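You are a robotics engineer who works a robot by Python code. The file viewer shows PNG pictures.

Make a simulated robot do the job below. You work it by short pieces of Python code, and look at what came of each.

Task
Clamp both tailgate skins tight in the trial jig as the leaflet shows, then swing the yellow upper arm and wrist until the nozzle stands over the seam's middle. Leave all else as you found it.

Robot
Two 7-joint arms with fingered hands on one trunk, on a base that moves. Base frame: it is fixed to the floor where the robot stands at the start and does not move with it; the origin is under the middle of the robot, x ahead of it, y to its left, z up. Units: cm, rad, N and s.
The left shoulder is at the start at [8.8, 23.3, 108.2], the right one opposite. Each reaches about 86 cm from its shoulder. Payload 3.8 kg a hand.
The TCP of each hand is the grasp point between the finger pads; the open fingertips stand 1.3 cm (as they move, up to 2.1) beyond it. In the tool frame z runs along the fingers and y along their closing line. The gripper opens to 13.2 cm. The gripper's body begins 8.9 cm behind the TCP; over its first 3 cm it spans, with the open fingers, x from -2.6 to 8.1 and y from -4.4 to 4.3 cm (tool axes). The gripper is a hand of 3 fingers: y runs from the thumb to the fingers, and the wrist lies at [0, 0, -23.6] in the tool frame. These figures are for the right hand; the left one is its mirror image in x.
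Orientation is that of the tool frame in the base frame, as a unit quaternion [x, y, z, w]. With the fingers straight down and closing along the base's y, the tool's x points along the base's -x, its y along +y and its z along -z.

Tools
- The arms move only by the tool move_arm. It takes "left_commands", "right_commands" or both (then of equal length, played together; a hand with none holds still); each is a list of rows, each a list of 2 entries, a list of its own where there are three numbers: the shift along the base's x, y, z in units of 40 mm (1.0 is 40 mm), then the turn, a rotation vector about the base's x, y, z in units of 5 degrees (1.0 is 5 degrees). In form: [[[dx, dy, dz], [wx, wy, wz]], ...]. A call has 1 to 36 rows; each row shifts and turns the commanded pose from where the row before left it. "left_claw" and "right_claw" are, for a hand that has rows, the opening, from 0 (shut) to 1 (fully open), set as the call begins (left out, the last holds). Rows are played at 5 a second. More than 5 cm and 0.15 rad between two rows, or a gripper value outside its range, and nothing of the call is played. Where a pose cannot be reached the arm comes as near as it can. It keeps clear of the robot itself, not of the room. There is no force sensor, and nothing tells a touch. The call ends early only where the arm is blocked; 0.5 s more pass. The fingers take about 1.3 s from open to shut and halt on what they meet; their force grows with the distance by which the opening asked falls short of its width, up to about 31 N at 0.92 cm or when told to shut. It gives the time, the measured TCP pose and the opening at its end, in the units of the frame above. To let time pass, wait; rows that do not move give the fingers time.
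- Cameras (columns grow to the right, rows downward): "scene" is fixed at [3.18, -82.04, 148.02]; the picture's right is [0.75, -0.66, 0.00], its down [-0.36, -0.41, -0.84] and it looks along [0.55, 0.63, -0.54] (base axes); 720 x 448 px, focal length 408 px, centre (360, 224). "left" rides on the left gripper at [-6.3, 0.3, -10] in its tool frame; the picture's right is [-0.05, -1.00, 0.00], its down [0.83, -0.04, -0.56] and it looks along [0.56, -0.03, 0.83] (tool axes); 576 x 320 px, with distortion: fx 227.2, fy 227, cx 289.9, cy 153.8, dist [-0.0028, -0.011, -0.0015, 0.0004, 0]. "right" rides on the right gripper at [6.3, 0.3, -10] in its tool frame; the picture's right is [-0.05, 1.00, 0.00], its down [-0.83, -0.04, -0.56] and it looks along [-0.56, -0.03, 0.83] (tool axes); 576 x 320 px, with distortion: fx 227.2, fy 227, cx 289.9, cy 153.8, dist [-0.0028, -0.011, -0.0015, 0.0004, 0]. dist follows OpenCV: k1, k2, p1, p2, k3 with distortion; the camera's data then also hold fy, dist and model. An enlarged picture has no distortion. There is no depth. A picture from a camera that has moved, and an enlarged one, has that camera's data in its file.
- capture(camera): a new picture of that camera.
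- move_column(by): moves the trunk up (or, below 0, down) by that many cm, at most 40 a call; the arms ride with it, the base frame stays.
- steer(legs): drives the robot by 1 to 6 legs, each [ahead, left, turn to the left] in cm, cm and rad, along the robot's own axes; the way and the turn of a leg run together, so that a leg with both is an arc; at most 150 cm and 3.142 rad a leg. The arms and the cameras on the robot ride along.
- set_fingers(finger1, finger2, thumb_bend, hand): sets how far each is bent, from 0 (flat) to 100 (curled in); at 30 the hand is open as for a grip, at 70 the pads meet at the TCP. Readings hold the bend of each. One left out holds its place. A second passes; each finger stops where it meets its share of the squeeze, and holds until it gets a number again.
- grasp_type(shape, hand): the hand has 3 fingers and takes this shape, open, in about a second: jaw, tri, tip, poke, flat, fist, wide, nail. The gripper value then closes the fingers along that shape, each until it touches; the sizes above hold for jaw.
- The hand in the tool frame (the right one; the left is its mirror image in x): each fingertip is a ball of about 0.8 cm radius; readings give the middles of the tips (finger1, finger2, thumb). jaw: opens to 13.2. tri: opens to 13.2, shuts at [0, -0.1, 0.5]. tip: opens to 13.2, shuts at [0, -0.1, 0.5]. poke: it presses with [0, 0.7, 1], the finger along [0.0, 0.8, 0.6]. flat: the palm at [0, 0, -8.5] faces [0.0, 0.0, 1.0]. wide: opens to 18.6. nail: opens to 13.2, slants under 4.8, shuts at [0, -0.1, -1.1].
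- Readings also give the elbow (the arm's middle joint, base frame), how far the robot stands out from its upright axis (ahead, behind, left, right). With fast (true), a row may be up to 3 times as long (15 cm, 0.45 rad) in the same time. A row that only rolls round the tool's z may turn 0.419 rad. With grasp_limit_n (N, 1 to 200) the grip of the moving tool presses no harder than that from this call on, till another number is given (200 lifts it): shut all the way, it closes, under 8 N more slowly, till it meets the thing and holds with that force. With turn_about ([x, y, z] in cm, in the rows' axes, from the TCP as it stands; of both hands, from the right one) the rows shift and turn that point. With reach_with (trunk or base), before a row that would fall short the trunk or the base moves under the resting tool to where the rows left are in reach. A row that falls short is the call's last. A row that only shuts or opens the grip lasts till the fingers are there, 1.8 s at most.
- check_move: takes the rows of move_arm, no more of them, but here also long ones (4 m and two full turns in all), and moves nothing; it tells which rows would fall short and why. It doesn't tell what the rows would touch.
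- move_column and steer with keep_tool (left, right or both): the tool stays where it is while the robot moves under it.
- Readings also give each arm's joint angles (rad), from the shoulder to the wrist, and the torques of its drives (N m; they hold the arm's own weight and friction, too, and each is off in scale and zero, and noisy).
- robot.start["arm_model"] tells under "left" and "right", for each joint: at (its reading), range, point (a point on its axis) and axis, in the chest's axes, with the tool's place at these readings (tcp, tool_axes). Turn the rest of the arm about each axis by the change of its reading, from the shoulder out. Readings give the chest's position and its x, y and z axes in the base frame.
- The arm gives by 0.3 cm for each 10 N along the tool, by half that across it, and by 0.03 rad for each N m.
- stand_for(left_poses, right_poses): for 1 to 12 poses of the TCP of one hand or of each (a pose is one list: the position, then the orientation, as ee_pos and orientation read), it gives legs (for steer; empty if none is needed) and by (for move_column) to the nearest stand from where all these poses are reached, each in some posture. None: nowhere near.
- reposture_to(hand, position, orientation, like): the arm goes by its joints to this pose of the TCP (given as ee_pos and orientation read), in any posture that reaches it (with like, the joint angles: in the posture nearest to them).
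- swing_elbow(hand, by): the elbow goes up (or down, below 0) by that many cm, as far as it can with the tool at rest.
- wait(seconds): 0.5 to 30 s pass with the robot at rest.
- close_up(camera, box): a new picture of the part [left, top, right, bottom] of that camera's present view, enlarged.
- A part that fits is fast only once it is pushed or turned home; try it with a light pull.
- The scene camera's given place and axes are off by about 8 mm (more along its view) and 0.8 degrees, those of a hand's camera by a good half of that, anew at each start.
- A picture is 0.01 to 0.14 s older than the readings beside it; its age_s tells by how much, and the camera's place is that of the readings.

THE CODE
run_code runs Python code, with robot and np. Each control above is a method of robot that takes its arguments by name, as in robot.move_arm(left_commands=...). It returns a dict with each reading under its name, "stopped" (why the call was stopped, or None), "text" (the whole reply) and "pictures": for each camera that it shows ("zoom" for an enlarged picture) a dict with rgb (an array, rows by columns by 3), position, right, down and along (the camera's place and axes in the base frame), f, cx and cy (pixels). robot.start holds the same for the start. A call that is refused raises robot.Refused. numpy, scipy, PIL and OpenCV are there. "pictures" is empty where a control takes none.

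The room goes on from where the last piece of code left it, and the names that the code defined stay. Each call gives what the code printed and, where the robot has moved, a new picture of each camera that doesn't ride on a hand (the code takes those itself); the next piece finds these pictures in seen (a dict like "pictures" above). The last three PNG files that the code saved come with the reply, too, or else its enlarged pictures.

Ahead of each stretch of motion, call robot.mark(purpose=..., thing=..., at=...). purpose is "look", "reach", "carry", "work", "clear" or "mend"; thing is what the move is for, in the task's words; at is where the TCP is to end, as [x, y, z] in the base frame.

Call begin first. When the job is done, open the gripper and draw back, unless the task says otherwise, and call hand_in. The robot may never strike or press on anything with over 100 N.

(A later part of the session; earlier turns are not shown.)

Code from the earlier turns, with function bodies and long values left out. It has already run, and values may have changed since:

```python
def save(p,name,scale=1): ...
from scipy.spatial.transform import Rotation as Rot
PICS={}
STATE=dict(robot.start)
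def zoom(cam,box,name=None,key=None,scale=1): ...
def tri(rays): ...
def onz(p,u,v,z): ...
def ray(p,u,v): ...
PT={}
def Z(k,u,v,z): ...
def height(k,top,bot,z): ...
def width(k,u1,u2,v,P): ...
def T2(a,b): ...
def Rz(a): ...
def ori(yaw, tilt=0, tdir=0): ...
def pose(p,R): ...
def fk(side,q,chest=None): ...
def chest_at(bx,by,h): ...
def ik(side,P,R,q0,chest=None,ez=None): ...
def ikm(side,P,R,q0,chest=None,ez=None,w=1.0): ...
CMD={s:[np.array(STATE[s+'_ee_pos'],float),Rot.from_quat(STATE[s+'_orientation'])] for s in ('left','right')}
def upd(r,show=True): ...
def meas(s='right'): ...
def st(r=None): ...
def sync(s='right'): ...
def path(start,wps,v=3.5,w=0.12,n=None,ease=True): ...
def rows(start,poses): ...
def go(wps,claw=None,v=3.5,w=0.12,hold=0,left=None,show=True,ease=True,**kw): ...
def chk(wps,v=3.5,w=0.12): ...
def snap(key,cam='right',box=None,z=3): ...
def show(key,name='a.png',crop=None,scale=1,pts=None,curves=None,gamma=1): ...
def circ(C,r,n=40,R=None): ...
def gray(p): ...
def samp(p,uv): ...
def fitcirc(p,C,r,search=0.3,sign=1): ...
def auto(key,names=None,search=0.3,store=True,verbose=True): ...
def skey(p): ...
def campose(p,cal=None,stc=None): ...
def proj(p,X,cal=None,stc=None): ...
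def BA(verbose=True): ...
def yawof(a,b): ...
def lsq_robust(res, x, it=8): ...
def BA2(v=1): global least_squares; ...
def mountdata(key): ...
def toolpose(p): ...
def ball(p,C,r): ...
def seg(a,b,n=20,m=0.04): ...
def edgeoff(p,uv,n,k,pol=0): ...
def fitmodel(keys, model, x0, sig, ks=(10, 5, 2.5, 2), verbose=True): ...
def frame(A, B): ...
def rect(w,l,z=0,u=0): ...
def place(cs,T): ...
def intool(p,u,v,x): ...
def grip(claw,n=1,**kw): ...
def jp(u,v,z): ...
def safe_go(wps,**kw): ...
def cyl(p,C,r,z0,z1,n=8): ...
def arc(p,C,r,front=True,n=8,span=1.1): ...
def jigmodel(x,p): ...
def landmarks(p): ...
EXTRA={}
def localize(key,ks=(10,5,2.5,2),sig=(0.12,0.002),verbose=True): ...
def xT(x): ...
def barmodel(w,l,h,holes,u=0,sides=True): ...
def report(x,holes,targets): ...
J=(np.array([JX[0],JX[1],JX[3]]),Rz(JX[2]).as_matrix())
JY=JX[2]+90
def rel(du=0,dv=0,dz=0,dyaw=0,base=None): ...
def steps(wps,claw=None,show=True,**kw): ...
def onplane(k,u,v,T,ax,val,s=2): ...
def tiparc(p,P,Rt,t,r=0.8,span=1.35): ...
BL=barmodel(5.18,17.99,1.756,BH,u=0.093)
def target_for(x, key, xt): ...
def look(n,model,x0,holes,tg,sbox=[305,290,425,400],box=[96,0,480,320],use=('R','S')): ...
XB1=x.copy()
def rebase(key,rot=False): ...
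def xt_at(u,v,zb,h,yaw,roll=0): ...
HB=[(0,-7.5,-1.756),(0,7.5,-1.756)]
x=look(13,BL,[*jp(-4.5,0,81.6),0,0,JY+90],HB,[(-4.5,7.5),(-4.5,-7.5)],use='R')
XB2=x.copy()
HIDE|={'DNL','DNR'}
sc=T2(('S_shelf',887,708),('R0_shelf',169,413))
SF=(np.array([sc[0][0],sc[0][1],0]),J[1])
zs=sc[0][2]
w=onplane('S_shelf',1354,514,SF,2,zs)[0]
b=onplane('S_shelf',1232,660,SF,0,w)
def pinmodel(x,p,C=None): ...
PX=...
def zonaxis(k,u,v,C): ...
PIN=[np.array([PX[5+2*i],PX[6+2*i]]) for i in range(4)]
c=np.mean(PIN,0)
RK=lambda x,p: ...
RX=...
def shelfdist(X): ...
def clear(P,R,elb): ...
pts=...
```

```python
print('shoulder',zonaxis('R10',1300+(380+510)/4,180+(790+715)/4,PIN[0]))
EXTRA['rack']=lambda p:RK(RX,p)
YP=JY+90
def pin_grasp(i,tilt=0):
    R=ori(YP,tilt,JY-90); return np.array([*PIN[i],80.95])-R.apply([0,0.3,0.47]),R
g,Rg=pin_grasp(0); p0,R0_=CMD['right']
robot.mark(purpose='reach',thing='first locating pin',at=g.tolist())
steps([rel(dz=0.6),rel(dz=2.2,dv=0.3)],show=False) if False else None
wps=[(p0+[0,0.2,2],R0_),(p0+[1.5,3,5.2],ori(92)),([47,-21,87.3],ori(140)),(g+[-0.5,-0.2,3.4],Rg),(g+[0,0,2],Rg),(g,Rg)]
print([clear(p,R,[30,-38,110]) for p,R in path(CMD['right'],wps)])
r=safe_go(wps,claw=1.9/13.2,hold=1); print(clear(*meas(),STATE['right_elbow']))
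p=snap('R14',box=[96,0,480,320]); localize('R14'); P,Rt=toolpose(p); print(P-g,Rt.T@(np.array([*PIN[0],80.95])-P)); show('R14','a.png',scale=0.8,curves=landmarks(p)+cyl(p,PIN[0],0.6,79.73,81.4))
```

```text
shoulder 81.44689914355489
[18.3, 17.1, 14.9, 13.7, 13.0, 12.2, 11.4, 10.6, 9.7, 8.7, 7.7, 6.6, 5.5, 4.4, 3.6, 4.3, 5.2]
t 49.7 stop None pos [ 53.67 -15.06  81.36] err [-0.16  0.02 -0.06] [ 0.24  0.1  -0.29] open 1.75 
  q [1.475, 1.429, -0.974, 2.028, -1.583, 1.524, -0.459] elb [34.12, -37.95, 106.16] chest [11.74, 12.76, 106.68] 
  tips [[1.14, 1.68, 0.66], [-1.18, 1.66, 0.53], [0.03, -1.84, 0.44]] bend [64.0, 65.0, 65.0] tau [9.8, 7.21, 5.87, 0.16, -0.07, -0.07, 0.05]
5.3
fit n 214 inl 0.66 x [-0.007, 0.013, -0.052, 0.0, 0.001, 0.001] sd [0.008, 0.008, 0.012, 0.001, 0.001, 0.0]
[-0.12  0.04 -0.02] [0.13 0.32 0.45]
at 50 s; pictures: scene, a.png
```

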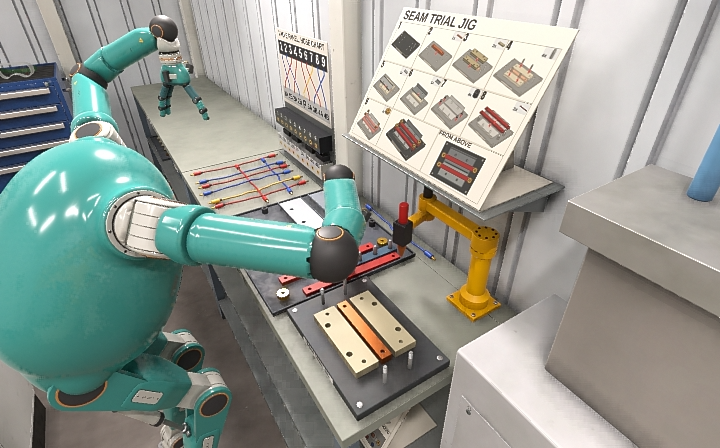

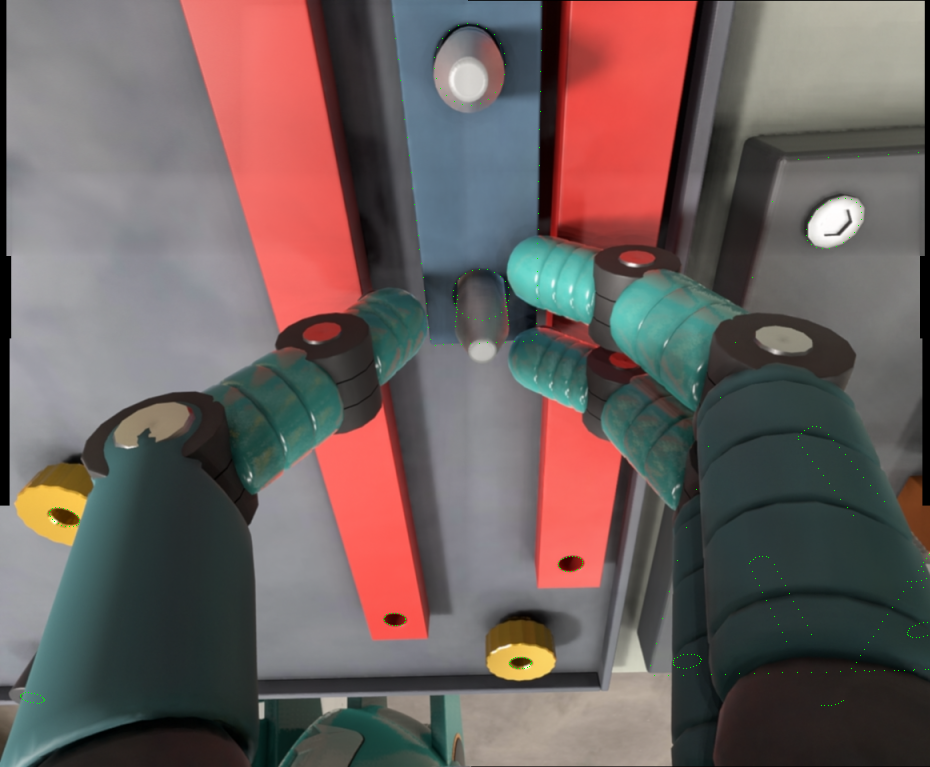

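```python
steps([rel(du=0.11)]*7,claw=0,grasp_limit_n=5)
p=snap('R15',box=[192,53,384,160]); localize('R15'); P,Rt=toolpose(p); print(P-g,Rt.T@(np.array([*PIN[0],80.95])-P)); show('R15','a.png',scale=2,curves=cyl(p,PIN[0],0.6,79.73,81.4)+[circ([*PIN[0],82.34],0.3)])
```

```text
t 51.2 stop None pos [ 53.79 -15.21  81.34] err [-0.15 -0.12 -0.08] [ 0.23 -0.02 -0.29] open 0.08 
  q [1.475, 1.428, -0.974, 2.023, -1.585, 1.524, -0.461] elb [34.41, -37.77, 106.41] chest [11.75, 12.76, 106.68] 
  tips [[1.24, 0.68, 0.52], [-1.2, 1.02, 0.45], [0.0, -0.99, 0.42]] bend [70.0, 69.0, 70.0] tau [10.21, 6.93, 5.86, -0.1, -0.02, 0.1, -0.01]
fit n 40 inl 0.78 x [0.057, 0.038, 0.03, 0.0, -0.0, 0.001] sd [0.034, 0.025, 0.036, 0.002, 0.002, 0.002]
[ 0.17 -0.05  0.01] [-0.17  0.28  0.48]
at 51 s; pictures: scene, a.png
```

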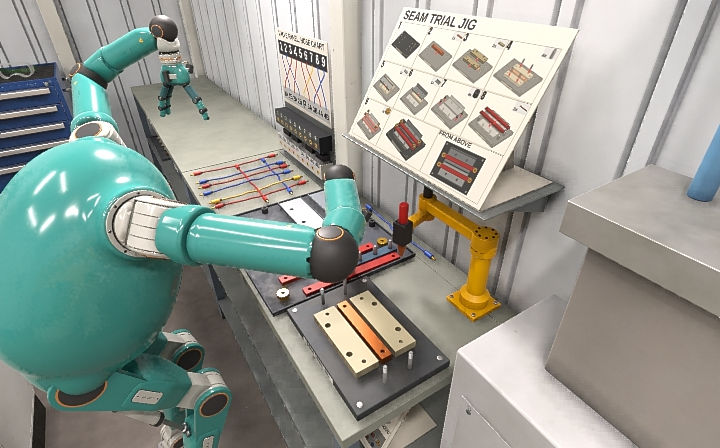

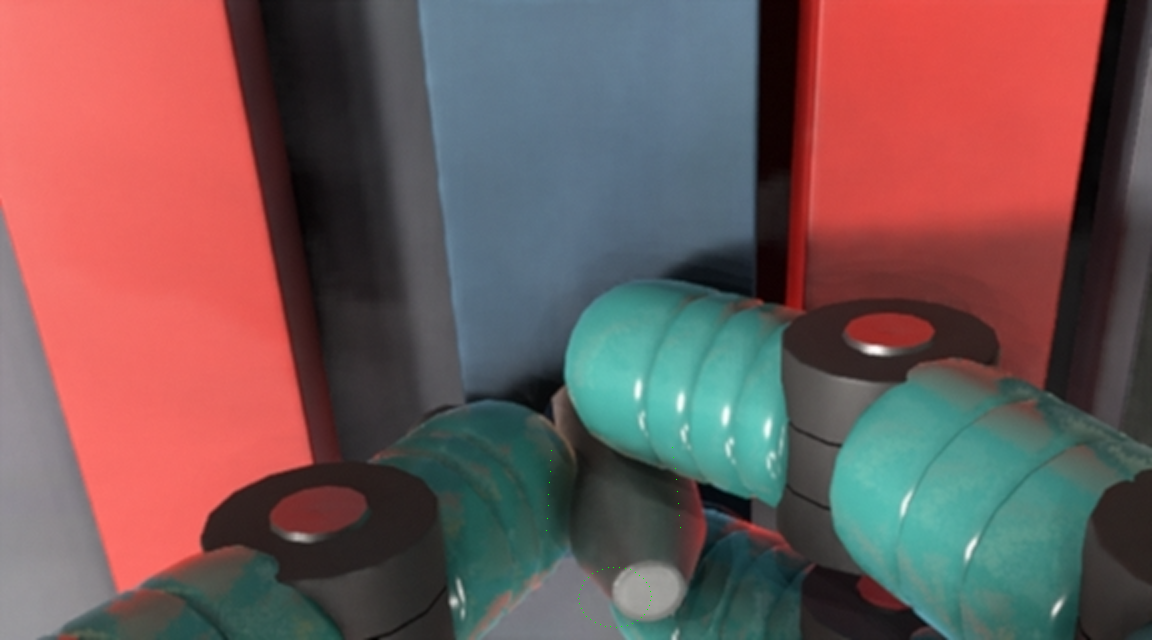

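```python
robot.mark(purpose='carry',thing='first locating pin',at=jp(6,-4.5,83.2).tolist())
steps([rel(dz=0.3),rel(dz=0.7),rel(dz=1.0)])
p=snap('R16',box=[230,110,350,190],z=5); show('R16','a.png',scale=1.6)
```

```text
t 52.1 stop None pos [ 53.81 -15.21  82.49] err [-0.13 -0.12  0.07] [ 0.23 -0.02 -0.29] open 0.08 
  q [1.491, 1.435, -0.962, 2.025, -1.564, 1.543, -0.463] elb [34.04, -37.42, 107.1] chest [11.74, 12.76, 106.68] 
  tips [[1.24, 0.68, 0.52], [-1.2, 1.02, 0.45], [0.0, -0.99, 0.42]] bend [70.0, 69.0, 70.0] tau [10.61, 6.84, 5.99, -0.25, 0.04, 0.07, -0.02]
at 52 s; pictures: scene, a.png
```

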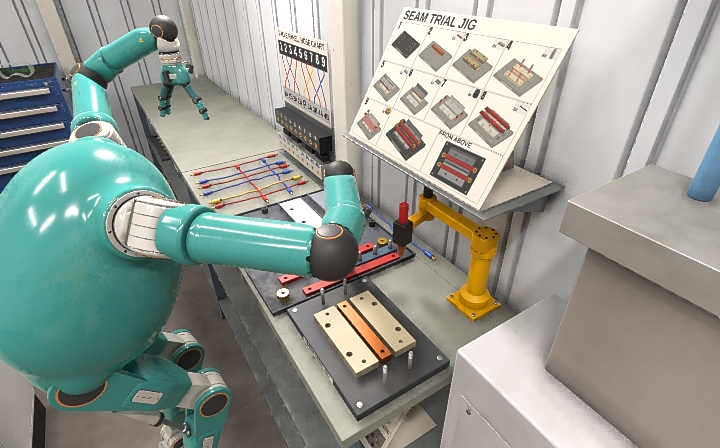

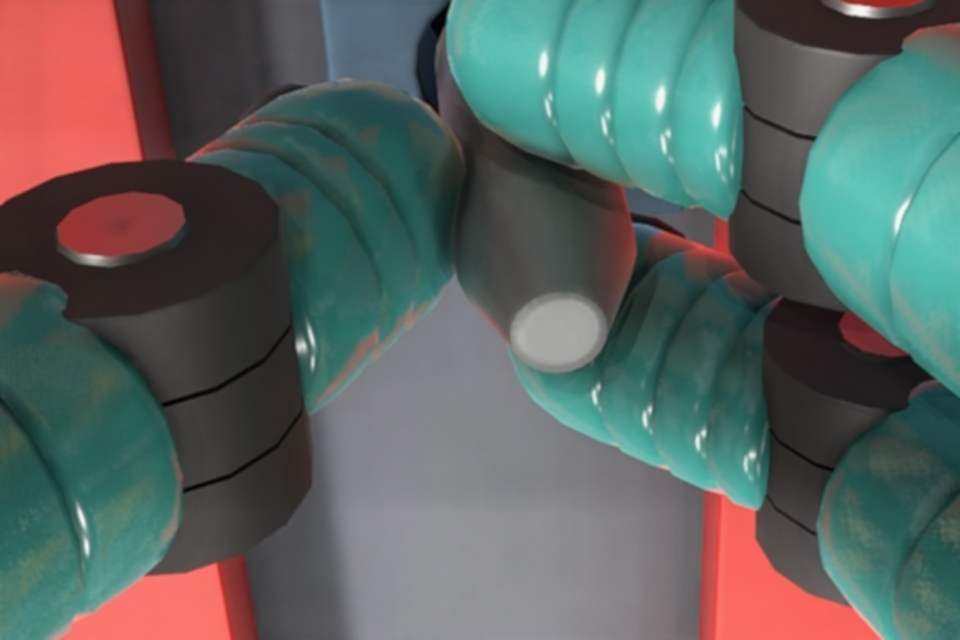

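```python
def cone(p,A,B,ra,rb,n=8):
    o,_=campose(p); ax=(B-A)/np.linalg.norm(B-A); d=o-A; h=d@ax; d=d-h*ax; D=np.linalg.norm(d); d/=D; a=np.cross(ax,d); L=np.linalg.norm(B-A)
    s=np.clip((ra+(rb-ra)*h/L)/D,-0.99,0.99); out=[]
    for sg in(1,-1):
        e=sg*a*np.sqrt(1-s*s)+d*s; out.append(seg(A+ra*e,B+rb*e,n))
    return out
PL=3.9
def pinaxis(x): return Rot.from_rotvec(np.radians([x[3],x[4],0])).as_matrix()
def pinm(x,p):
    R=pinaxis(x); T=np.array(x[:3]); a=R[:,2]; L=x[5] if len(x)>5 else PL
    cs=[circ(T,0.30,24,R)]+cone(p,T-0.9*a,T-0.05*a,0.6,0.32,8)+cone(p,T-(L-0.2)*a,T-0.9*a,0.6,0.6,24)
    B=T-L*a; o,_=campose(p); q=R.T@(o-B); th=np.arctan2(q[1],q[0])+np.linspace(-1.2,1.2,16)
    return cs+[B+np.stack([0.56*np.cos(th),0.56*np.sin(th),0*th],1)@R.T]
p=PICS['R16']; P,Rt=toolpose(p); x0=[*(P+Rt@np.array([-0.1,0.58,-0.92])),3.5,0,3.9]
x=fitmodel('R16',pinm,x0,[.15,.15,.05,2,2,.01],ks=(12,6,3,2)); show('R16','c.png',scale=1.2,curves=pinm(x,p))
print('top in tool',Rt.T@(x[:3]-P),'foot',Rt.T@(x[:3]-3.9*pinaxis(x)[:,2]-P))
def hole_xy(X,sv): T=xT(X); return T[0]+T[1]@np.array([1.5,sv,0])
HOLES=[hole_xy(XB1,-4.5),hole_xy(XB1,4.5),hole_xy(XB2,4.5),hole_xy(XB2,-4.5)]; print(HOLES)
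def pin_target(x,P,Rc,foot):
    a=pinaxis(x)[:,2]; D=Rot.align_vectors([[0,0,1]],[a])[0]; f=np.array(x[:3])-(x[5] if len(x)>5 else PL)*a
    return np.array(foot)+D.apply(P-f),D*Rc
pt,Rt_=pin_target(x,P,CMD['right'][1],[*HOLES[0][:2],82.15]); p0,R0_=CMD['right']; print(pt)
wps=[(p0+[0,0,1.3],R0_),([52.8,-19,86.3],R0_),([50.8,-27,87.0],Rt_),(pt+[0.3,2,1.6],Rt_),(pt,Rt_)]
print([clear(p,R,[28,-40,112]) for p,R in path(CMD['right'],wps)])
```

```text
fit n 71 inl 0.7 x [53.67, -15.586, 83.394, 3.167, -2.793, 3.901] sd [0.021, 0.004, 0.031, 0.106, 0.318, 0.01]
top in tool [-0.1   0.55 -0.94] foot [0.05 0.32 2.95]
[array([ 47.97, -41.22,  81.57]), array([ 49.29, -32.31,  81.59]), array([ 36.04, -39.5 ,  81.66]), array([ 37.37, -30.6 ,  81.65])]
[ 48.11 -40.74  85.07]
[3.7, 3.0, 3.0, 2.9, 2.8, 2.9, 3.1, 3.3, 3.4, 3.6, 3.9]
at 52 s; pictures: c.png
```

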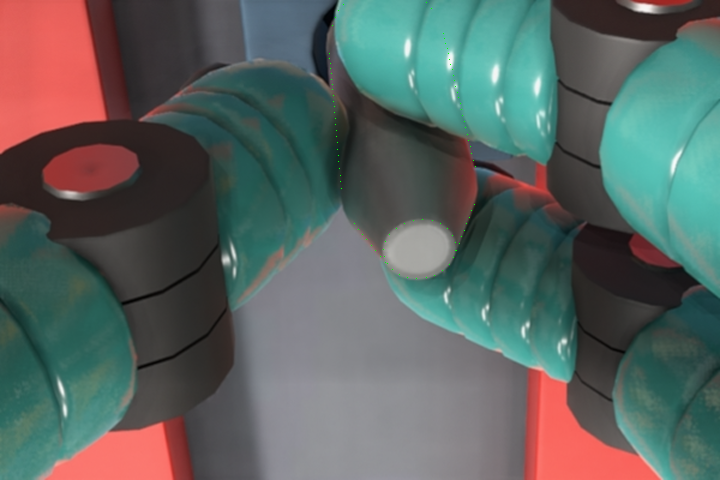

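```python
wps=[(p0+[0,0,1.3],R0_),([51.8,-19,86.5],R0_),([49.8,-27,87.2],Rt_),(pt+[0.2,2,1.6],Rt_),(pt,Rt_)]
r=safe_go(wps,hold=2,v=3)
def pinlook(n,hole,xin,Pin,Rin):
    # xin: pin pose measured when the tool stood at Pin,Rin
    p=snap(f'R{n}',box=[130,0,450,250]); localize(f'R{n}'); P,Rt=toolpose(p)
    D=Rt@Rin.T; T=P+D@(np.array(xin[:3])-Pin); a=D@pinaxis(xin)[:,2]; x0=[*T,np.degrees(-a[1]),np.degrees(a[0]),xin[5]]
    c=proj(PICS['S0'],np.array(hole)+[0,0,1.0]); zoom('scene',[c[0]-30,c[1]-18.5,c[0]+30,c[1]+18.5],None,f'S{n}')
    x=fitmodel([f'R{n}',f'S{n}'],pinm,x0,[.15,.15,.1,3,3,.2],ks=(8,4,2,2))
    f=x[:3]-x[5]*pinaxis(x)[:,2]; print('foot',f,'off',f[:2]-hole[:2],'tilt',x[3:5],'tool err',P-CMD['right'][0])
    for k in(f'R{n}',f'S{n}'): print(k,fitcirc(PICS[k],hole,0.645,0.15))
    u,v=proj(p,f); show(f'R{n}','a.png',crop=(u-200,v-130,u+200,v+200),scale=2.2,curves=pinm(x,p)+[circ(hole,0.645)]); show(f'S{n}','b.png',scale=1.2,curves=pinm(x,PICS[f'S{n}'])+[circ(hole,0.645)])
    return x,P,Rt
x,P,Rt=pinlook(17,HOLES[0],x,P,Rt)
```

```text
t 55.0 stop None pos [ 47.86 -40.88  85.13] err [-0.25 -0.14  0.06] [0.05 0.09 0.16] open 0.0 
  q [1.216, 1.995, -0.995, 1.775, -1.304, 1.326, -1.248] elb [20.24, -41.68, 116.54] chest [11.74, 12.76, 106.68] 
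  tips [[1.24, 0.68, 0.52], [-1.22, 1.02, 0.57], [0.0, -0.99, 0.42]] bend [70.0, 69.0, 70.0] tau [5.67, 11.02, 5.81, -1.51, -0.14, 0.03, 0.05]
fit n 446 inl 0.67 x [0.188, 0.145, -0.072, -0.003, 0.003, 0.0] sd [0.007, 0.016, 0.009, 0.001, 0.001, 0.0]
fit n 152 inl 0.76 x [47.853, -41.173, 85.954, 0.162, 0.44, 3.906] sd [0.005, 0.004, 0.006, 0.115, 0.143, 0.012]
foot [ 47.82 -41.16  82.05] off [-0.14  0.05] tilt [0.16 0.44] tool err [-0.1   0.03 -0.03]
R17 {'uv': array([489.84, 329.37]), 'd': array([-0.14, -1.38]), 'r': np.float64(0.6002097535114064), 'con': 9.546015739440918, 'inl': 0.25}
S17 {'uv': array([358.11, 264.53]), 'd': array([0.93, 0.51]), 'r': np.float64(0.6542430457247045), 'con': 44.81500244140625, 'inl': 0.65}
at 55 s; pictures: scene, a.png, b.png
```

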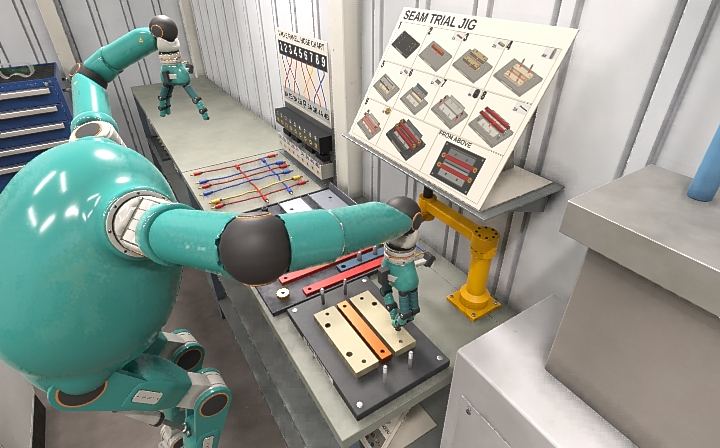

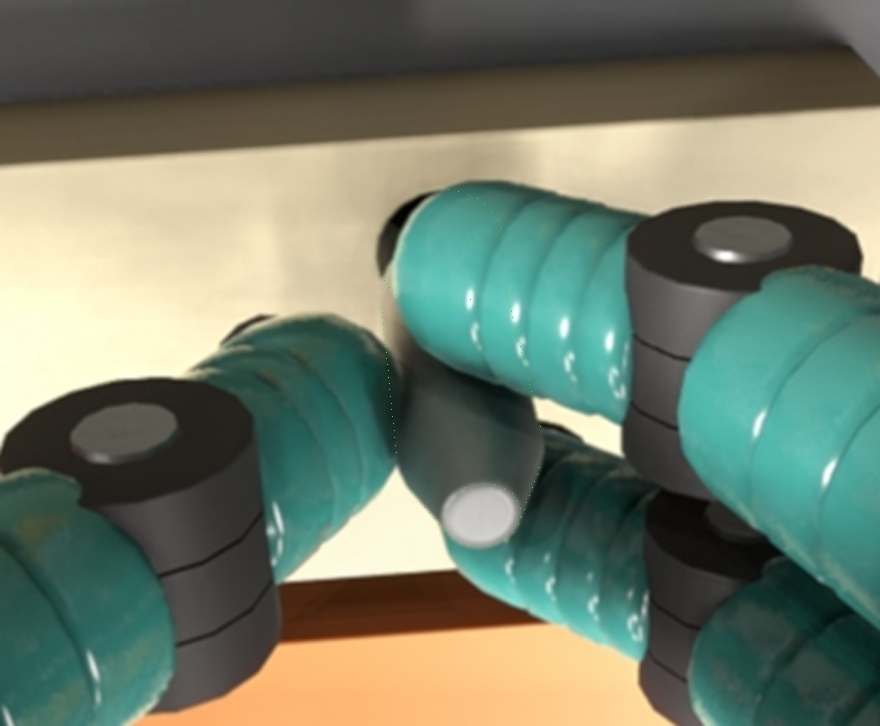

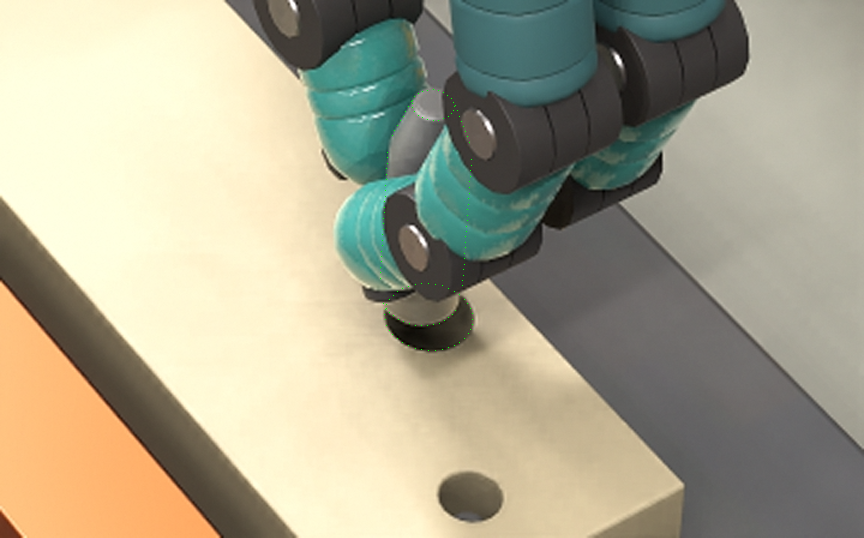

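```python
def relxy(dx=0,dy=0,dz=0,D=None):
    p,R=CMD['right']; return (p+np.array([dx,dy,dz]),R if D is None else D*R)
steps([relxy(0.15,-0.06,-0.15),relxy(0.15,-0.06,-0.3),relxy(0.15,-0.06,-0.3)])
x,P,Rt=pinlook(18,HOLES[0],x,P,Rt)
```

```text
t 55.8 stop None pos [ 48.13 -40.91  84.81] err [-0.13 -0.11  0.04] [ 0.04 -0.03  0.05] open 0.0 
  q [1.215, 1.984, -0.993, 1.765, -1.309, 1.325, -1.248] elb [20.45, -41.42, 116.55] chest [11.74, 12.76, 106.68] 
  tips [[1.24, 0.68, 0.52], [-1.22, 1.02, 0.57], [0.0, -0.99, 0.42]] bend [70.0, 69.0, 70.0] tau [5.31, 10.17, 5.51, -1.53, -0.07, -0.02, 0.02]
fit n 433 inl 0.67 x [0.225, 0.139, -0.033, -0.003, 0.004, 0.001] sd [0.007, 0.016, 0.009, 0.001, 0.001, 0.0]
fit n 150 inl 0.75 x [48.12, -41.3, 85.731, 0.299, 0.366, 3.908] sd [0.005, 0.004, 0.006, 0.117, 0.148, 0.012]
foot [ 48.1  -41.28  81.82] off [ 0.13 -0.06] tilt [0.3  0.37] tool err [ 0.01 -0.03  0.04]
R18 {'uv': array([484.91, 349.85]), 'd': array([-2.37,  2.53]), 'r': np.float64(0.585066085125503), 'con': 7.899967193603516, 'inl': 0.275}
S18 {'uv': array([359.31, 261.43]), 'd': array([ 2.13, -2.58]), 'r': np.float64(0.7094074063116458), 'con': 25.502216339111328, 'inl': 0.425}
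at 56 s; pictures: scene, a.png, b.png
```

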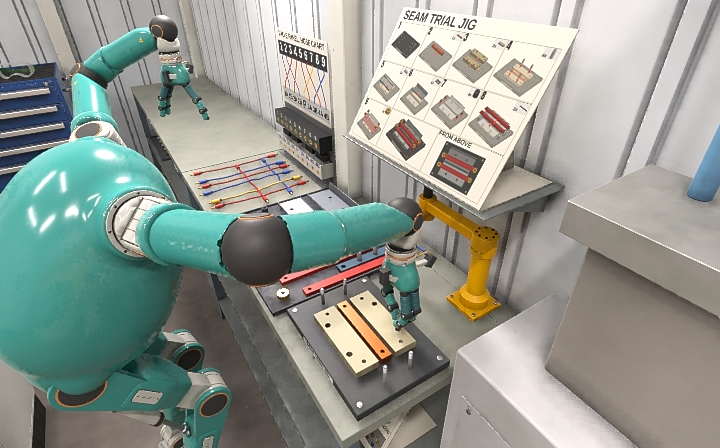

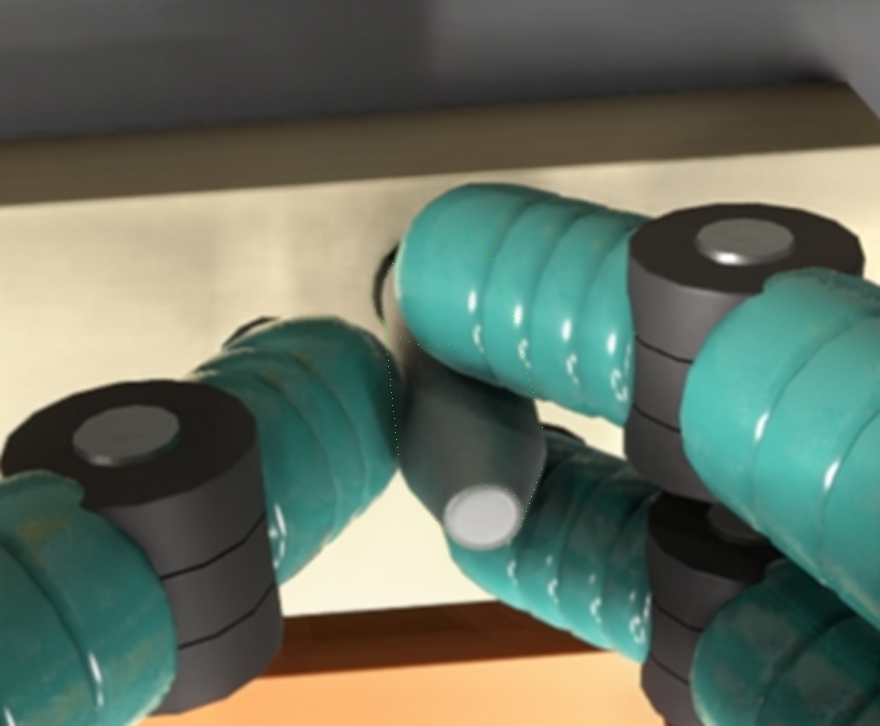

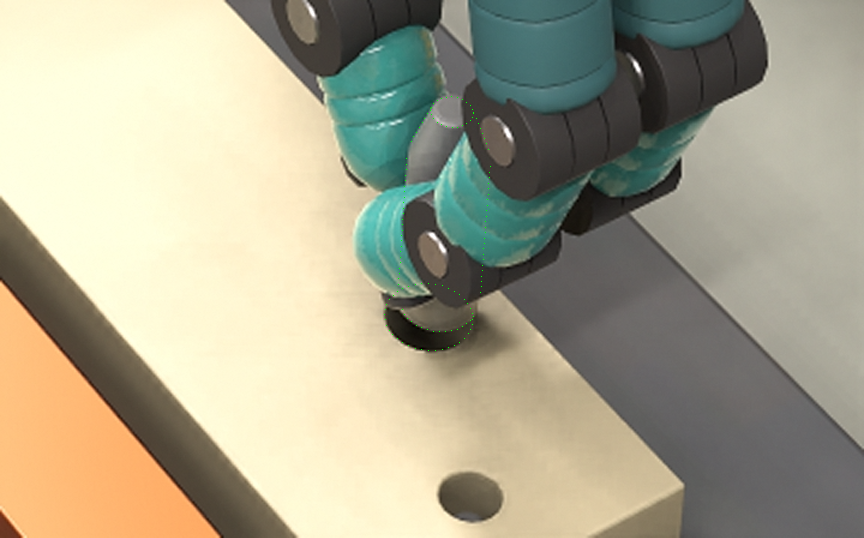

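```python
steps([relxy(-0.12,0.045,-0.05)]*3)
x,P,Rt=pinlook(19,HOLES[0],x,P,Rt)
```

```text
t 56.5 stop None pos [ 47.99 -40.8   84.78] err [-0.15 -0.04  0.06] [ 0.05 -0.03  0.17] open 0.0 
  q [1.213, 1.988, -0.995, 1.772, -1.309, 1.321, -1.244] elb [20.5, -41.61, 116.45] chest [11.75, 12.76, 106.68] 
  tips [[1.24, 0.68, 0.52], [-1.22, 1.02, 0.57], [0.0, -0.99, 0.42]] bend [70.0, 69.0, 70.0] tau [5.35, 11.0, 5.54, -1.9, -0.04, 0.07, 0.0]
fit n 437 inl 0.64 x [0.071, 0.038, -0.109, -0.004, 0.003, 0.002] sd [0.008, 0.017, 0.01, 0.001, 0.001, 0.0]
fit n 150 inl 0.72 x [48.009, -41.148, 85.653, 0.097, 0.532, 3.898] sd [0.005, 0.004, 0.006, 0.119, 0.144, 0.012]
foot [ 47.97 -41.14  81.76] off [0.01 0.07] tilt [0.1  0.53] tool err [0.02 0.07 0.01]
R19 {'uv': array([488.04, 348.6 ]), 'd': array([-5.38,  5.71]), 'r': np.float64(0.5816396378308883), 'con': 7.076607704162598, 'inl': 0.25}
S19 {'uv': array([358.03, 264.32]), 'd': array([0.84, 0.31]), 'r': np.float64(0.6576663377566209), 'con': 29.71316909790039, 'inl': 0.6}
at 57 s; pictures: scene, a.png, b.png
```

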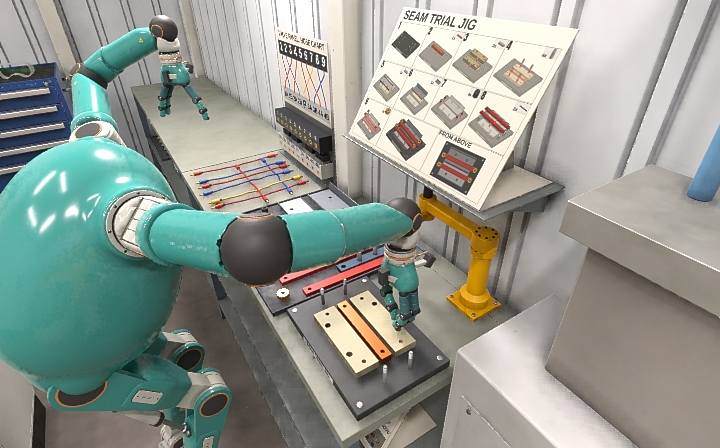

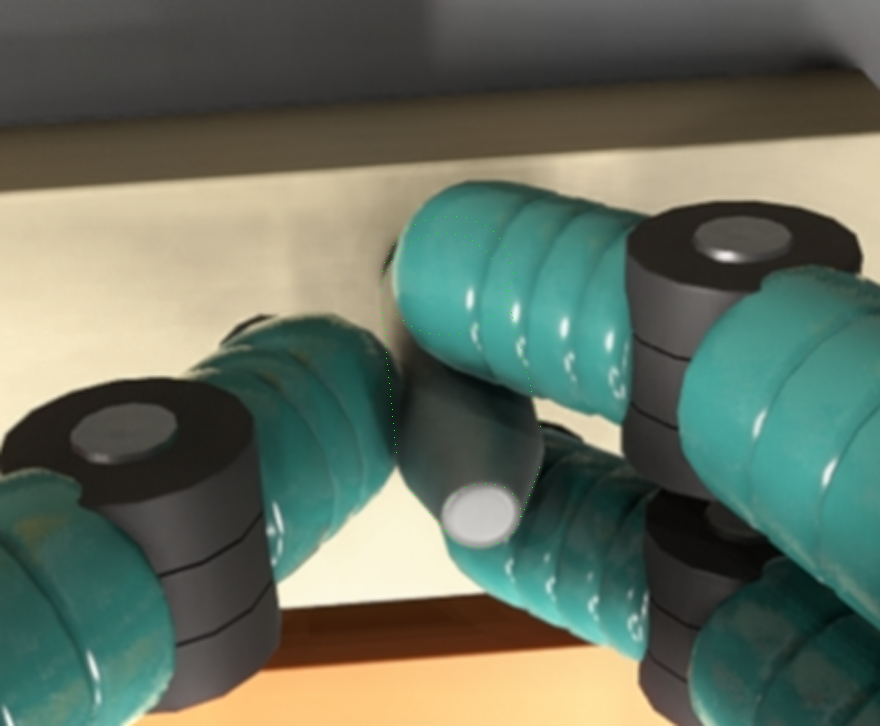

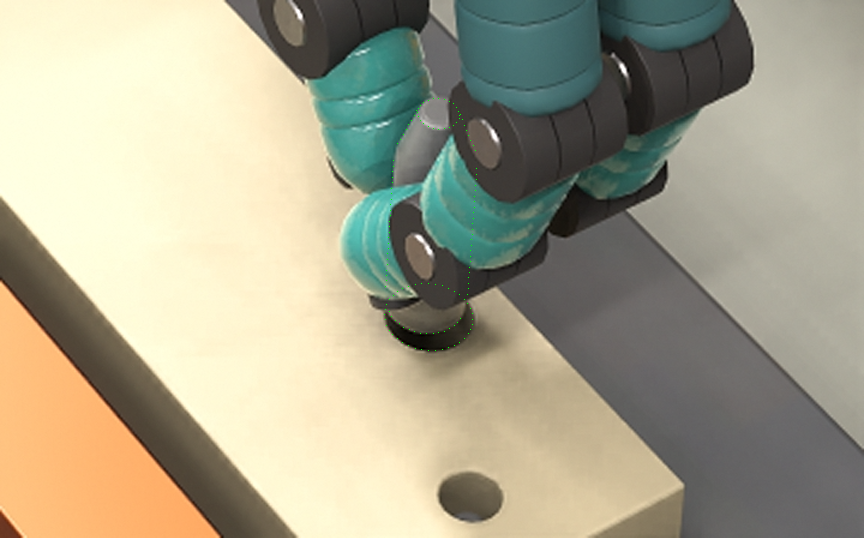

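```python
def pinnow(n,xin,Pin,Rin,hole):
    p=snap(f'R{n}',box=[192,53,384,213]); P,Rt=toolpose(p)
    D=Rt@Rin.T; T=P+D@(np.array(xin[:3])-Pin); a=D@pinaxis(xin)[:,2]; x0=[*T,np.degrees(-a[1]),np.degrees(a[0]),xin[5]]
    x=fitmodel([f'R{n}'],pinm,x0,[.15,.15,.3,3,3,.01],ks=(12,6,3,2)); print('top in tool before',Rin.T@(np.array(xin[:3])-Pin),'now',Rt.T@(x[:3]-P),'top z',x[2])
    c=proj(PICS['S0'],np.array(hole)+[0,0,1.0]); zoom('scene',[c[0]-30,c[1]-18.5,c[0]+30,c[1]+18.5],'b.png',f'S{n}')
    return x,P,Rt
steps([relxy(0.01,-0.04,d) for d in(-0.1,-0.25,-0.45,-0.7)])
x,P,Rt=pinnow(20,x,P,Rt,HOLES[0])
```

```text
t 57.6 stop None pos [ 48.1  -40.87  84.03] err [-0.05 -0.07  0.01] [-0.07 -0.02  0.17] open 0.0 
  q [1.204, 1.979, -1.002, 1.772, -1.316, 1.306, -1.243] elb [20.36, -41.57, 116.35] chest [11.75, 12.75, 106.68] 
  tips [[1.24, 0.68, 0.52], [-1.22, 1.02, 0.57], [0.0, -0.99, 0.42]] bend [70.0, 69.0, 70.0] tau [5.31, 10.51, 5.42, -1.78, -0.05, -0.03, 0.02]
fit n 82 inl 0.66 x [47.953, -41.32, 85.127, -1.242, -1.002, 3.898] sd [0.045, 0.005, 0.06, 0.156, 0.36, 0.01]
top in tool before [-0.12  0.54 -0.89] now [-0.01  0.51 -1.06] top z 85.12695460195229
at 58 s; pictures: scene, b.png
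```

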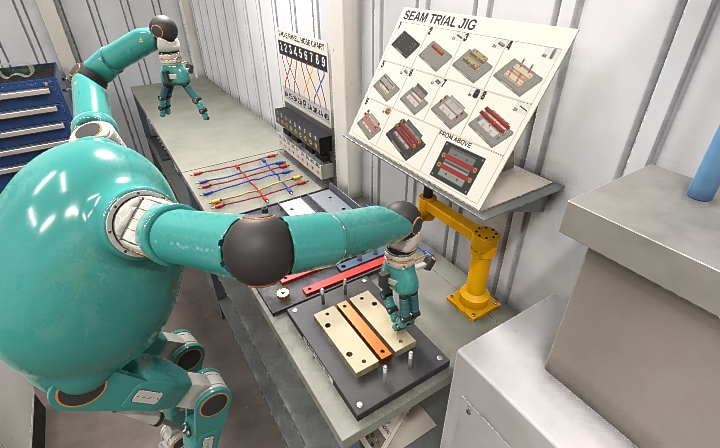

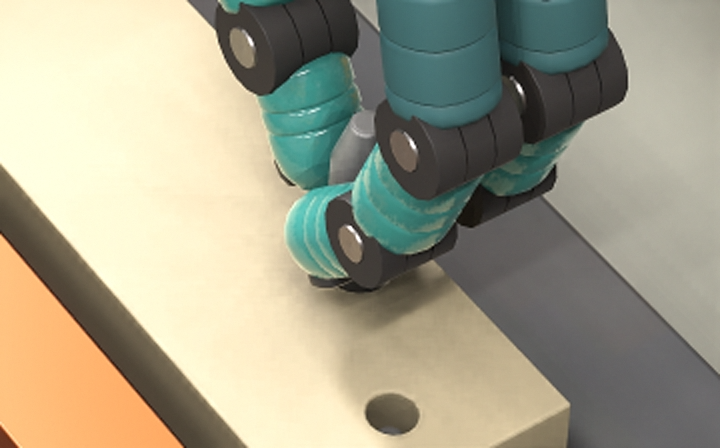

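```python
steps([relxy(0,0,d) for d in(-0.35,-0.75)],show=False)
grip(1.9/13.2)
g,Rg=pin_grasp(1,3); g=g+Rg.apply([0,-0.1,0]); p0,R0_=CMD['right']
robot.mark(purpose='reach',thing='second locating pin',at=g.tolist())
wps=[(p0+[0,0,2.6],R0_),(p0+[0.8,3,3.4],R0_),([50.3,-25,86.6],ori(YP)),([53,-16.5,85.3],Rg),(g+[-1.2,0.1,2.6],Rg),(g+[0,0,1.9],Rg),(g,Rg)]
print([clear(p,R,[34,-38,108]) for p,R in path(CMD['right'],wps,v=3)])
```

```text
t 59.3 stop None pos [ 48.06 -40.92  83.4 ] err [-0.09 -0.12  0.13] [ 0.04 -0.14  0.17] open 2.1 
  q [1.194, 1.972, -1.009, 1.772, -1.323, 1.288, -1.239] elb [21.01, -41.58, 115.77] chest [11.73, 12.76, 106.68] 
  tips [[1.16, 1.84, 0.49], [-1.28, 1.75, 0.46], [0.07, -1.89, 0.37]] bend [64.0, 64.0, 63.0] tau [5.6, 10.41, 5.16, -1.52, 0.15, 0.0, -0.03]
[4.0, 3.5, 3.1, 3.4, 3.8, 4.2, 4.5, 4.8, 5.0, 4.9, 3.5, 1.5, 2.1, 3.2]
at 59 s; pictures: scene
```

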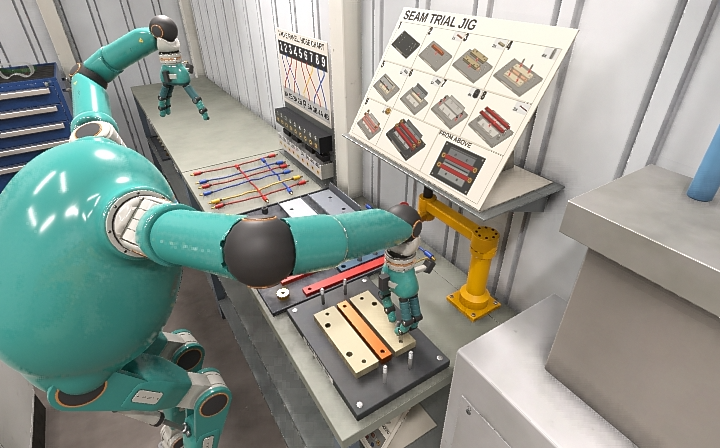

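```python
r=safe_go(wps,v=3,hold=2); print(clear(*meas(),STATE['right_elbow']))
def pinseat(i,n):
    hole=HOLES[i]; c=proj(PICS['S0'],np.array(hole)+[0,0,1.0]); zoom('scene',[c[0]-30,c[1]-18.5,c[0]+30,c[1]+18.5],None,f'S{n}')
    def m(x,p): return [circ([hole[0]+x[1],hole[1]+x[2],x[0]],0.3,24)]+cone(p,np.array([hole[0]+x[1],hole[1]+x[2],x[0]-0.9]),np.array([hole[0]+x[1],hole[1]+x[2],x[0]]),0.6,0.3)+cyl(p,hole+[x[1],x[2],0],0.6,81.7,x[0]-0.9)
    x=fitmodel(f'S{n}',m,[83.9,0,0],[.5,.03,.03],ks=(8,4,2)); show(f'S{n}','b.png',curves=m(x,PICS[f'S{n}']))
pinseat(0,21)
p=snap('R21',box=[96,0,480,240]); localize('R21'); P,Rt=toolpose(p); print(P-g,Rt.T@(np.array([*PIN[1],80.95])-P)); show('R21','a.png',scale=0.6,curves=cyl(p,PIN[1],0.6,79.73,81.4))
```

```text
t 62.6 stop None pos [ 58.65 -15.73  81.43] err [-0.13 -0.01  0.01] [-0.12  0.14  0.28] open 1.95 
  q [1.51, 1.353, -0.983, 1.869, -1.648, 1.532, -0.55] elb [35.95, -36.52, 105.38] chest [11.74, 12.76, 106.68] 
  tips [[1.16, 1.84, 0.49], [-1.17, 1.68, 0.49], [0.07, -1.89, 0.37]] bend [64.0, 64.0, 64.0] tau [10.68, 7.1, 5.86, 0.36, -0.09, -0.08, 0.06]
3.2
fit n 54 inl 0.76 x [83.73, 0.008, -0.01] sd [0.032, 0.022, 0.02]
fit n 159 inl 0.77 x [0.049, 0.097, -0.02, 0.0, 0.002, -0.0] sd [0.018, 0.02, 0.016, 0.002, 0.001, 0.001]
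[ 0.03 -0.01  0.06] [-0.04  0.39  0.53]
at 63 s; pictures: scene, b.png, a.png
```

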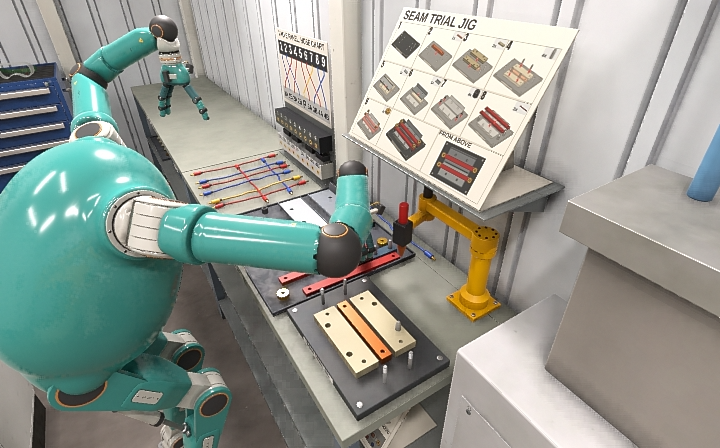

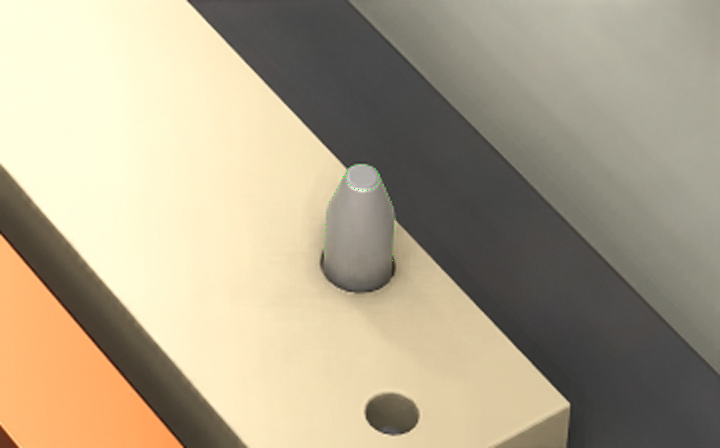

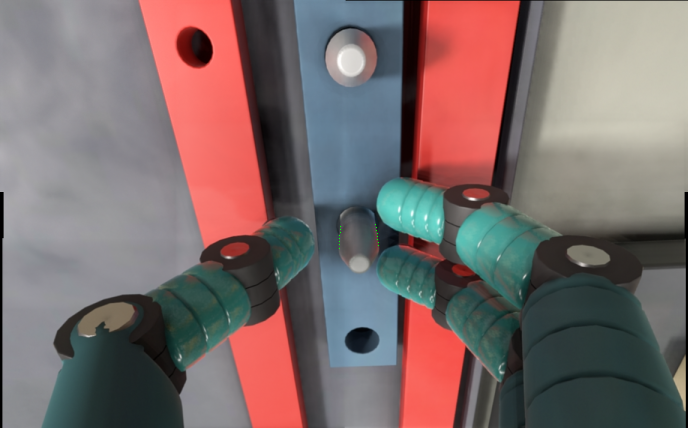

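```python
def pin_take(n,i,hole):
    grip(0,n=7,grasp_limit_n=5)
    robot.mark(purpose='carry',thing='locating pin',at=[float(hole[0]),float(hole[1]),83.3])
    steps([rel(dz=0.3),rel(dz=0.9),rel(dz=1.6)]); print('shelf',clear(*meas(),STATE['right_elbow']))
    p=snap(f'R{n}',box=[230,110,350,190],z=5); P,Rt=toolpose(p)
    top=P+Rt@np.array([-0.1,0.52,-0.9]); x0=[*top,1.5,0,3.9]
    x=fitmodel(f'R{n}',pinm,x0,[.2,.15,0.02,2,1.5,.01],ks=(14,7,3,2)); show(f'R{n}','c.png',scale=0.7,curves=pinm(x,p))
    print('top in tool',Rt.T@(x[:3]-P),'foot',Rt.T@(x[:3]-3.9*pinaxis(x)[:,2]-P))
    return x,P,Rt
x,P,Rt=pin_take(22,1,HOLES[1])
```

```text
t 65.1 stop None pos [ 58.64 -15.74  81.43] err [-0.14 -0.02  0.01] [-0.01  0.01  0.17] open 0.16 
  q [1.51, 1.353, -0.981, 1.869, -1.648, 1.531, -0.55] elb [35.95, -36.52, 105.38] chest [11.75, 12.76, 106.68] 
  tips [[1.21, 1.0, 0.48], [-1.34, 0.79, 0.5], [0.03, -0.84, 0.37]] bend [69.0, 70.0, 70.0] tau [11.49, 6.86, 6.17, 0.1, -0.06, -0.03, -0.01]
t 66.1 stop None pos [ 58.76 -15.81  83.09] err [-0.02 -0.09  0.07] [0.   0.13 0.05] open 0.12 
  q [1.534, 1.363, -0.965, 1.873, -1.623, 1.56, -0.55] elb [36.3, -36.4, 105.98] chest [11.74, 12.76, 106.68] 
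  tips [[1.21, 1.0, 0.48], [-1.34, 0.79, 0.5], [0.03, -0.84, 0.37]] bend [69.0, 70.0, 71.0] tau [11.94, 6.96, 6.28, 0.08, 0.0, 0.06, -0.03]
shelf 1.6
fit n 74 inl 0.57 x [58.452, -16.275, 83.874, 2.988, 0.759, 3.9] sd [0.013, 0.004, 0.018, 0.106, 0.191, 0.01]
top in tool [-0.07  0.57 -0.9 ] foot [-0.35  0.38  2.99]
at 66 s; pictures: scene, c.png
```

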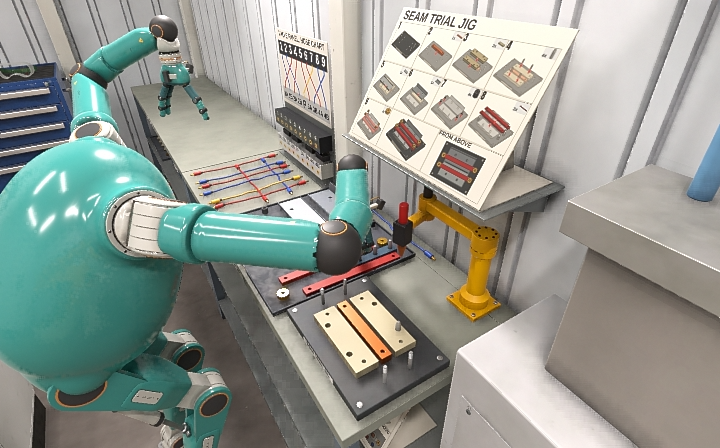

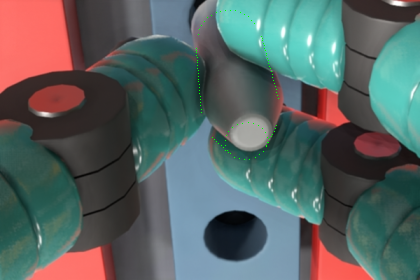

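```python
def pinfit(key,ztool=-0.9):
    p=PICS[key]; P,Rt=toolpose(p); best=None
    T0=P+Rt@np.array([-0.05,0.55,ztool]); f=fitcirc(p,T0,0.29,0.45,-1); o,d=ray(p,*f['uv']); oo=Rt.T@(o-P); dd=Rt.T@d; T=o+d*(ztool-oo[2])/dd[2]
    for ax in(0,4,8):
        for ay in(-3,2):
            x=fitmodel(key,pinm,[*T,ax,ay,3.9],[.03,.03,0.02,4,3,.01],ks=(8,4,2,2),verbose=False)
            cs=pinm(x,p); uv=[proj(p,c) for c in cs]; t=np.vstack([np.gradient(u,axis=0) for u in uv]); uv=np.vstack(uv); nn=np.stack([t[:,1],-t[:,0]],1); nn/=np.linalg.norm(nn,axis=1)[:,None]
            off,ok=edgeoff(p,uv,nn,2.5); sc=np.sum(ok&(np.abs(off)<0.8))
            if best is None or sc>best[0]: best=(sc,x)
    x=best[1]; print(best[0],x,'top in tool',Rt.T@(x[:3]-P),'foot',Rt.T@(x[:3]-3.9*pinaxis(x)[:,2]-P)); return x,P,Rt
x,P,Rt=pinfit('R22'); show('R22','c.png',scale=1.5,curves=pinm(x,PICS['R22']))
```

```text
67 [ 58.58 -16.37  83.88   4.84  -1.96   3.9 ] top in tool [ 0.08  0.64 -0.9 ] foot [-0.04  0.3   2.98]
at 66 s; pictures: c.png
```

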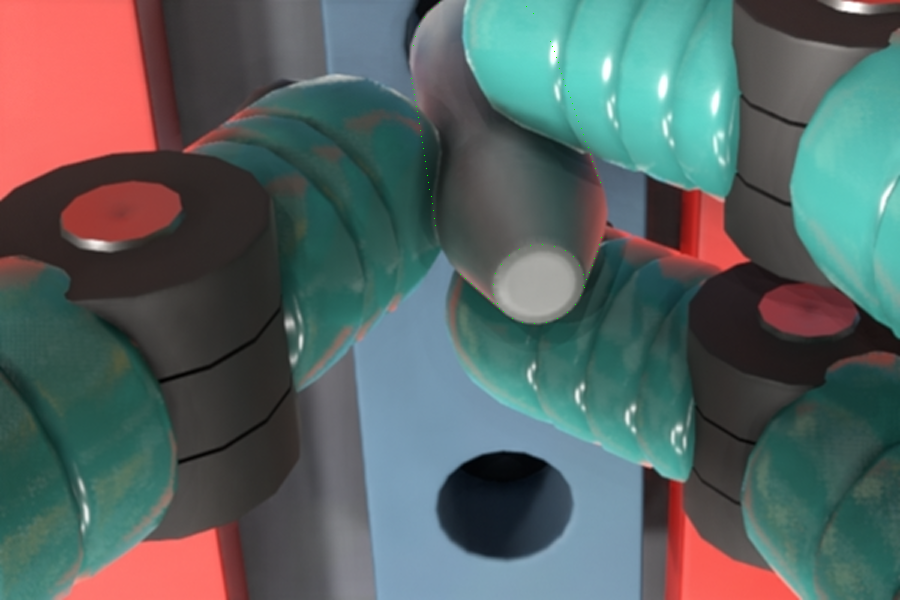

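```python
pt,Rt_=pin_target(x,P,CMD['right'][1],[*HOLES[1][:2],82.05]); p0,R0_=CMD['right']; print(pt)
wps=[(p0+[-2,0,0.4],R0_),([52.8,-17.5,85.2],R0_),([50.6,-24,86.8],Rt_),(pt+[0.3,2,1.3],Rt_),(pt,Rt_)]
print([clear(p,R,[33,-38,110]) for p,R in path(CMD['right'],wps,v=2.5)])
r=safe_go(wps,hold=3,v=2.5)
x,P,Rt=pinlook(23,HOLES[1],x,P,Rt)
```

```text
[ 49.32 -31.75  85.  ]
[2.0, 2.8, 4.0, 4.9, 5.1, 5.1, 5.2, 5.2, 5.3, 5.5, 5.6]
t 68.9 stop None pos [ 49.18 -31.93  85.07] err [-0.14 -0.18  0.07] [-0.07  0.26  0.13] open 0.11 
  q [1.337, 1.915, -0.972, 2.028, -1.449, 1.365, -0.885] elb [22.22, -41.61, 114.81] chest [11.7, 12.69, 106.49] 
  tips [[1.21, 1.0, 0.48], [-1.34, 0.79, 0.5], [0.03, -0.84, 0.37]] bend [69.0, 70.0, 71.0] tau [6.69, 8.21, 5.7, -1.12, -0.12, 0.07, 0.04]
fit n 436 inl 0.72 x [0.087, 0.138, -0.163, -0.002, 0.006, 0.003] sd [0.008, 0.012, 0.01, 0.001, 0.001, 0.0]
fit n 152 inl 0.61 x [49.235, -32.285, 85.81, 0.123, -1.086, 3.806] sd [0.006, 0.004, 0.01, 0.124, 0.152, 0.014]
foot [ 49.31 -32.28  82.  ] off [0.02 0.04] tilt [ 0.12 -1.09] tool err [-0.    0.04 -0.08]
R23 {'uv': array([491.33, 344.51]), 'd': array([0.55, 2.6 ]), 'r': np.float64(0.6863731744910739), 'con': 6.132647514343262, 'inl': 0.4}
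S23 {'uv': array([360.69, 263.41]), 'd': array([1.06, 0.69]), 'r': np.float64(0.6553682133242711), 'con': 51.63909912109375, 'inl': 0.75}
at 69 s; pictures: scene, a.png, b.png
```

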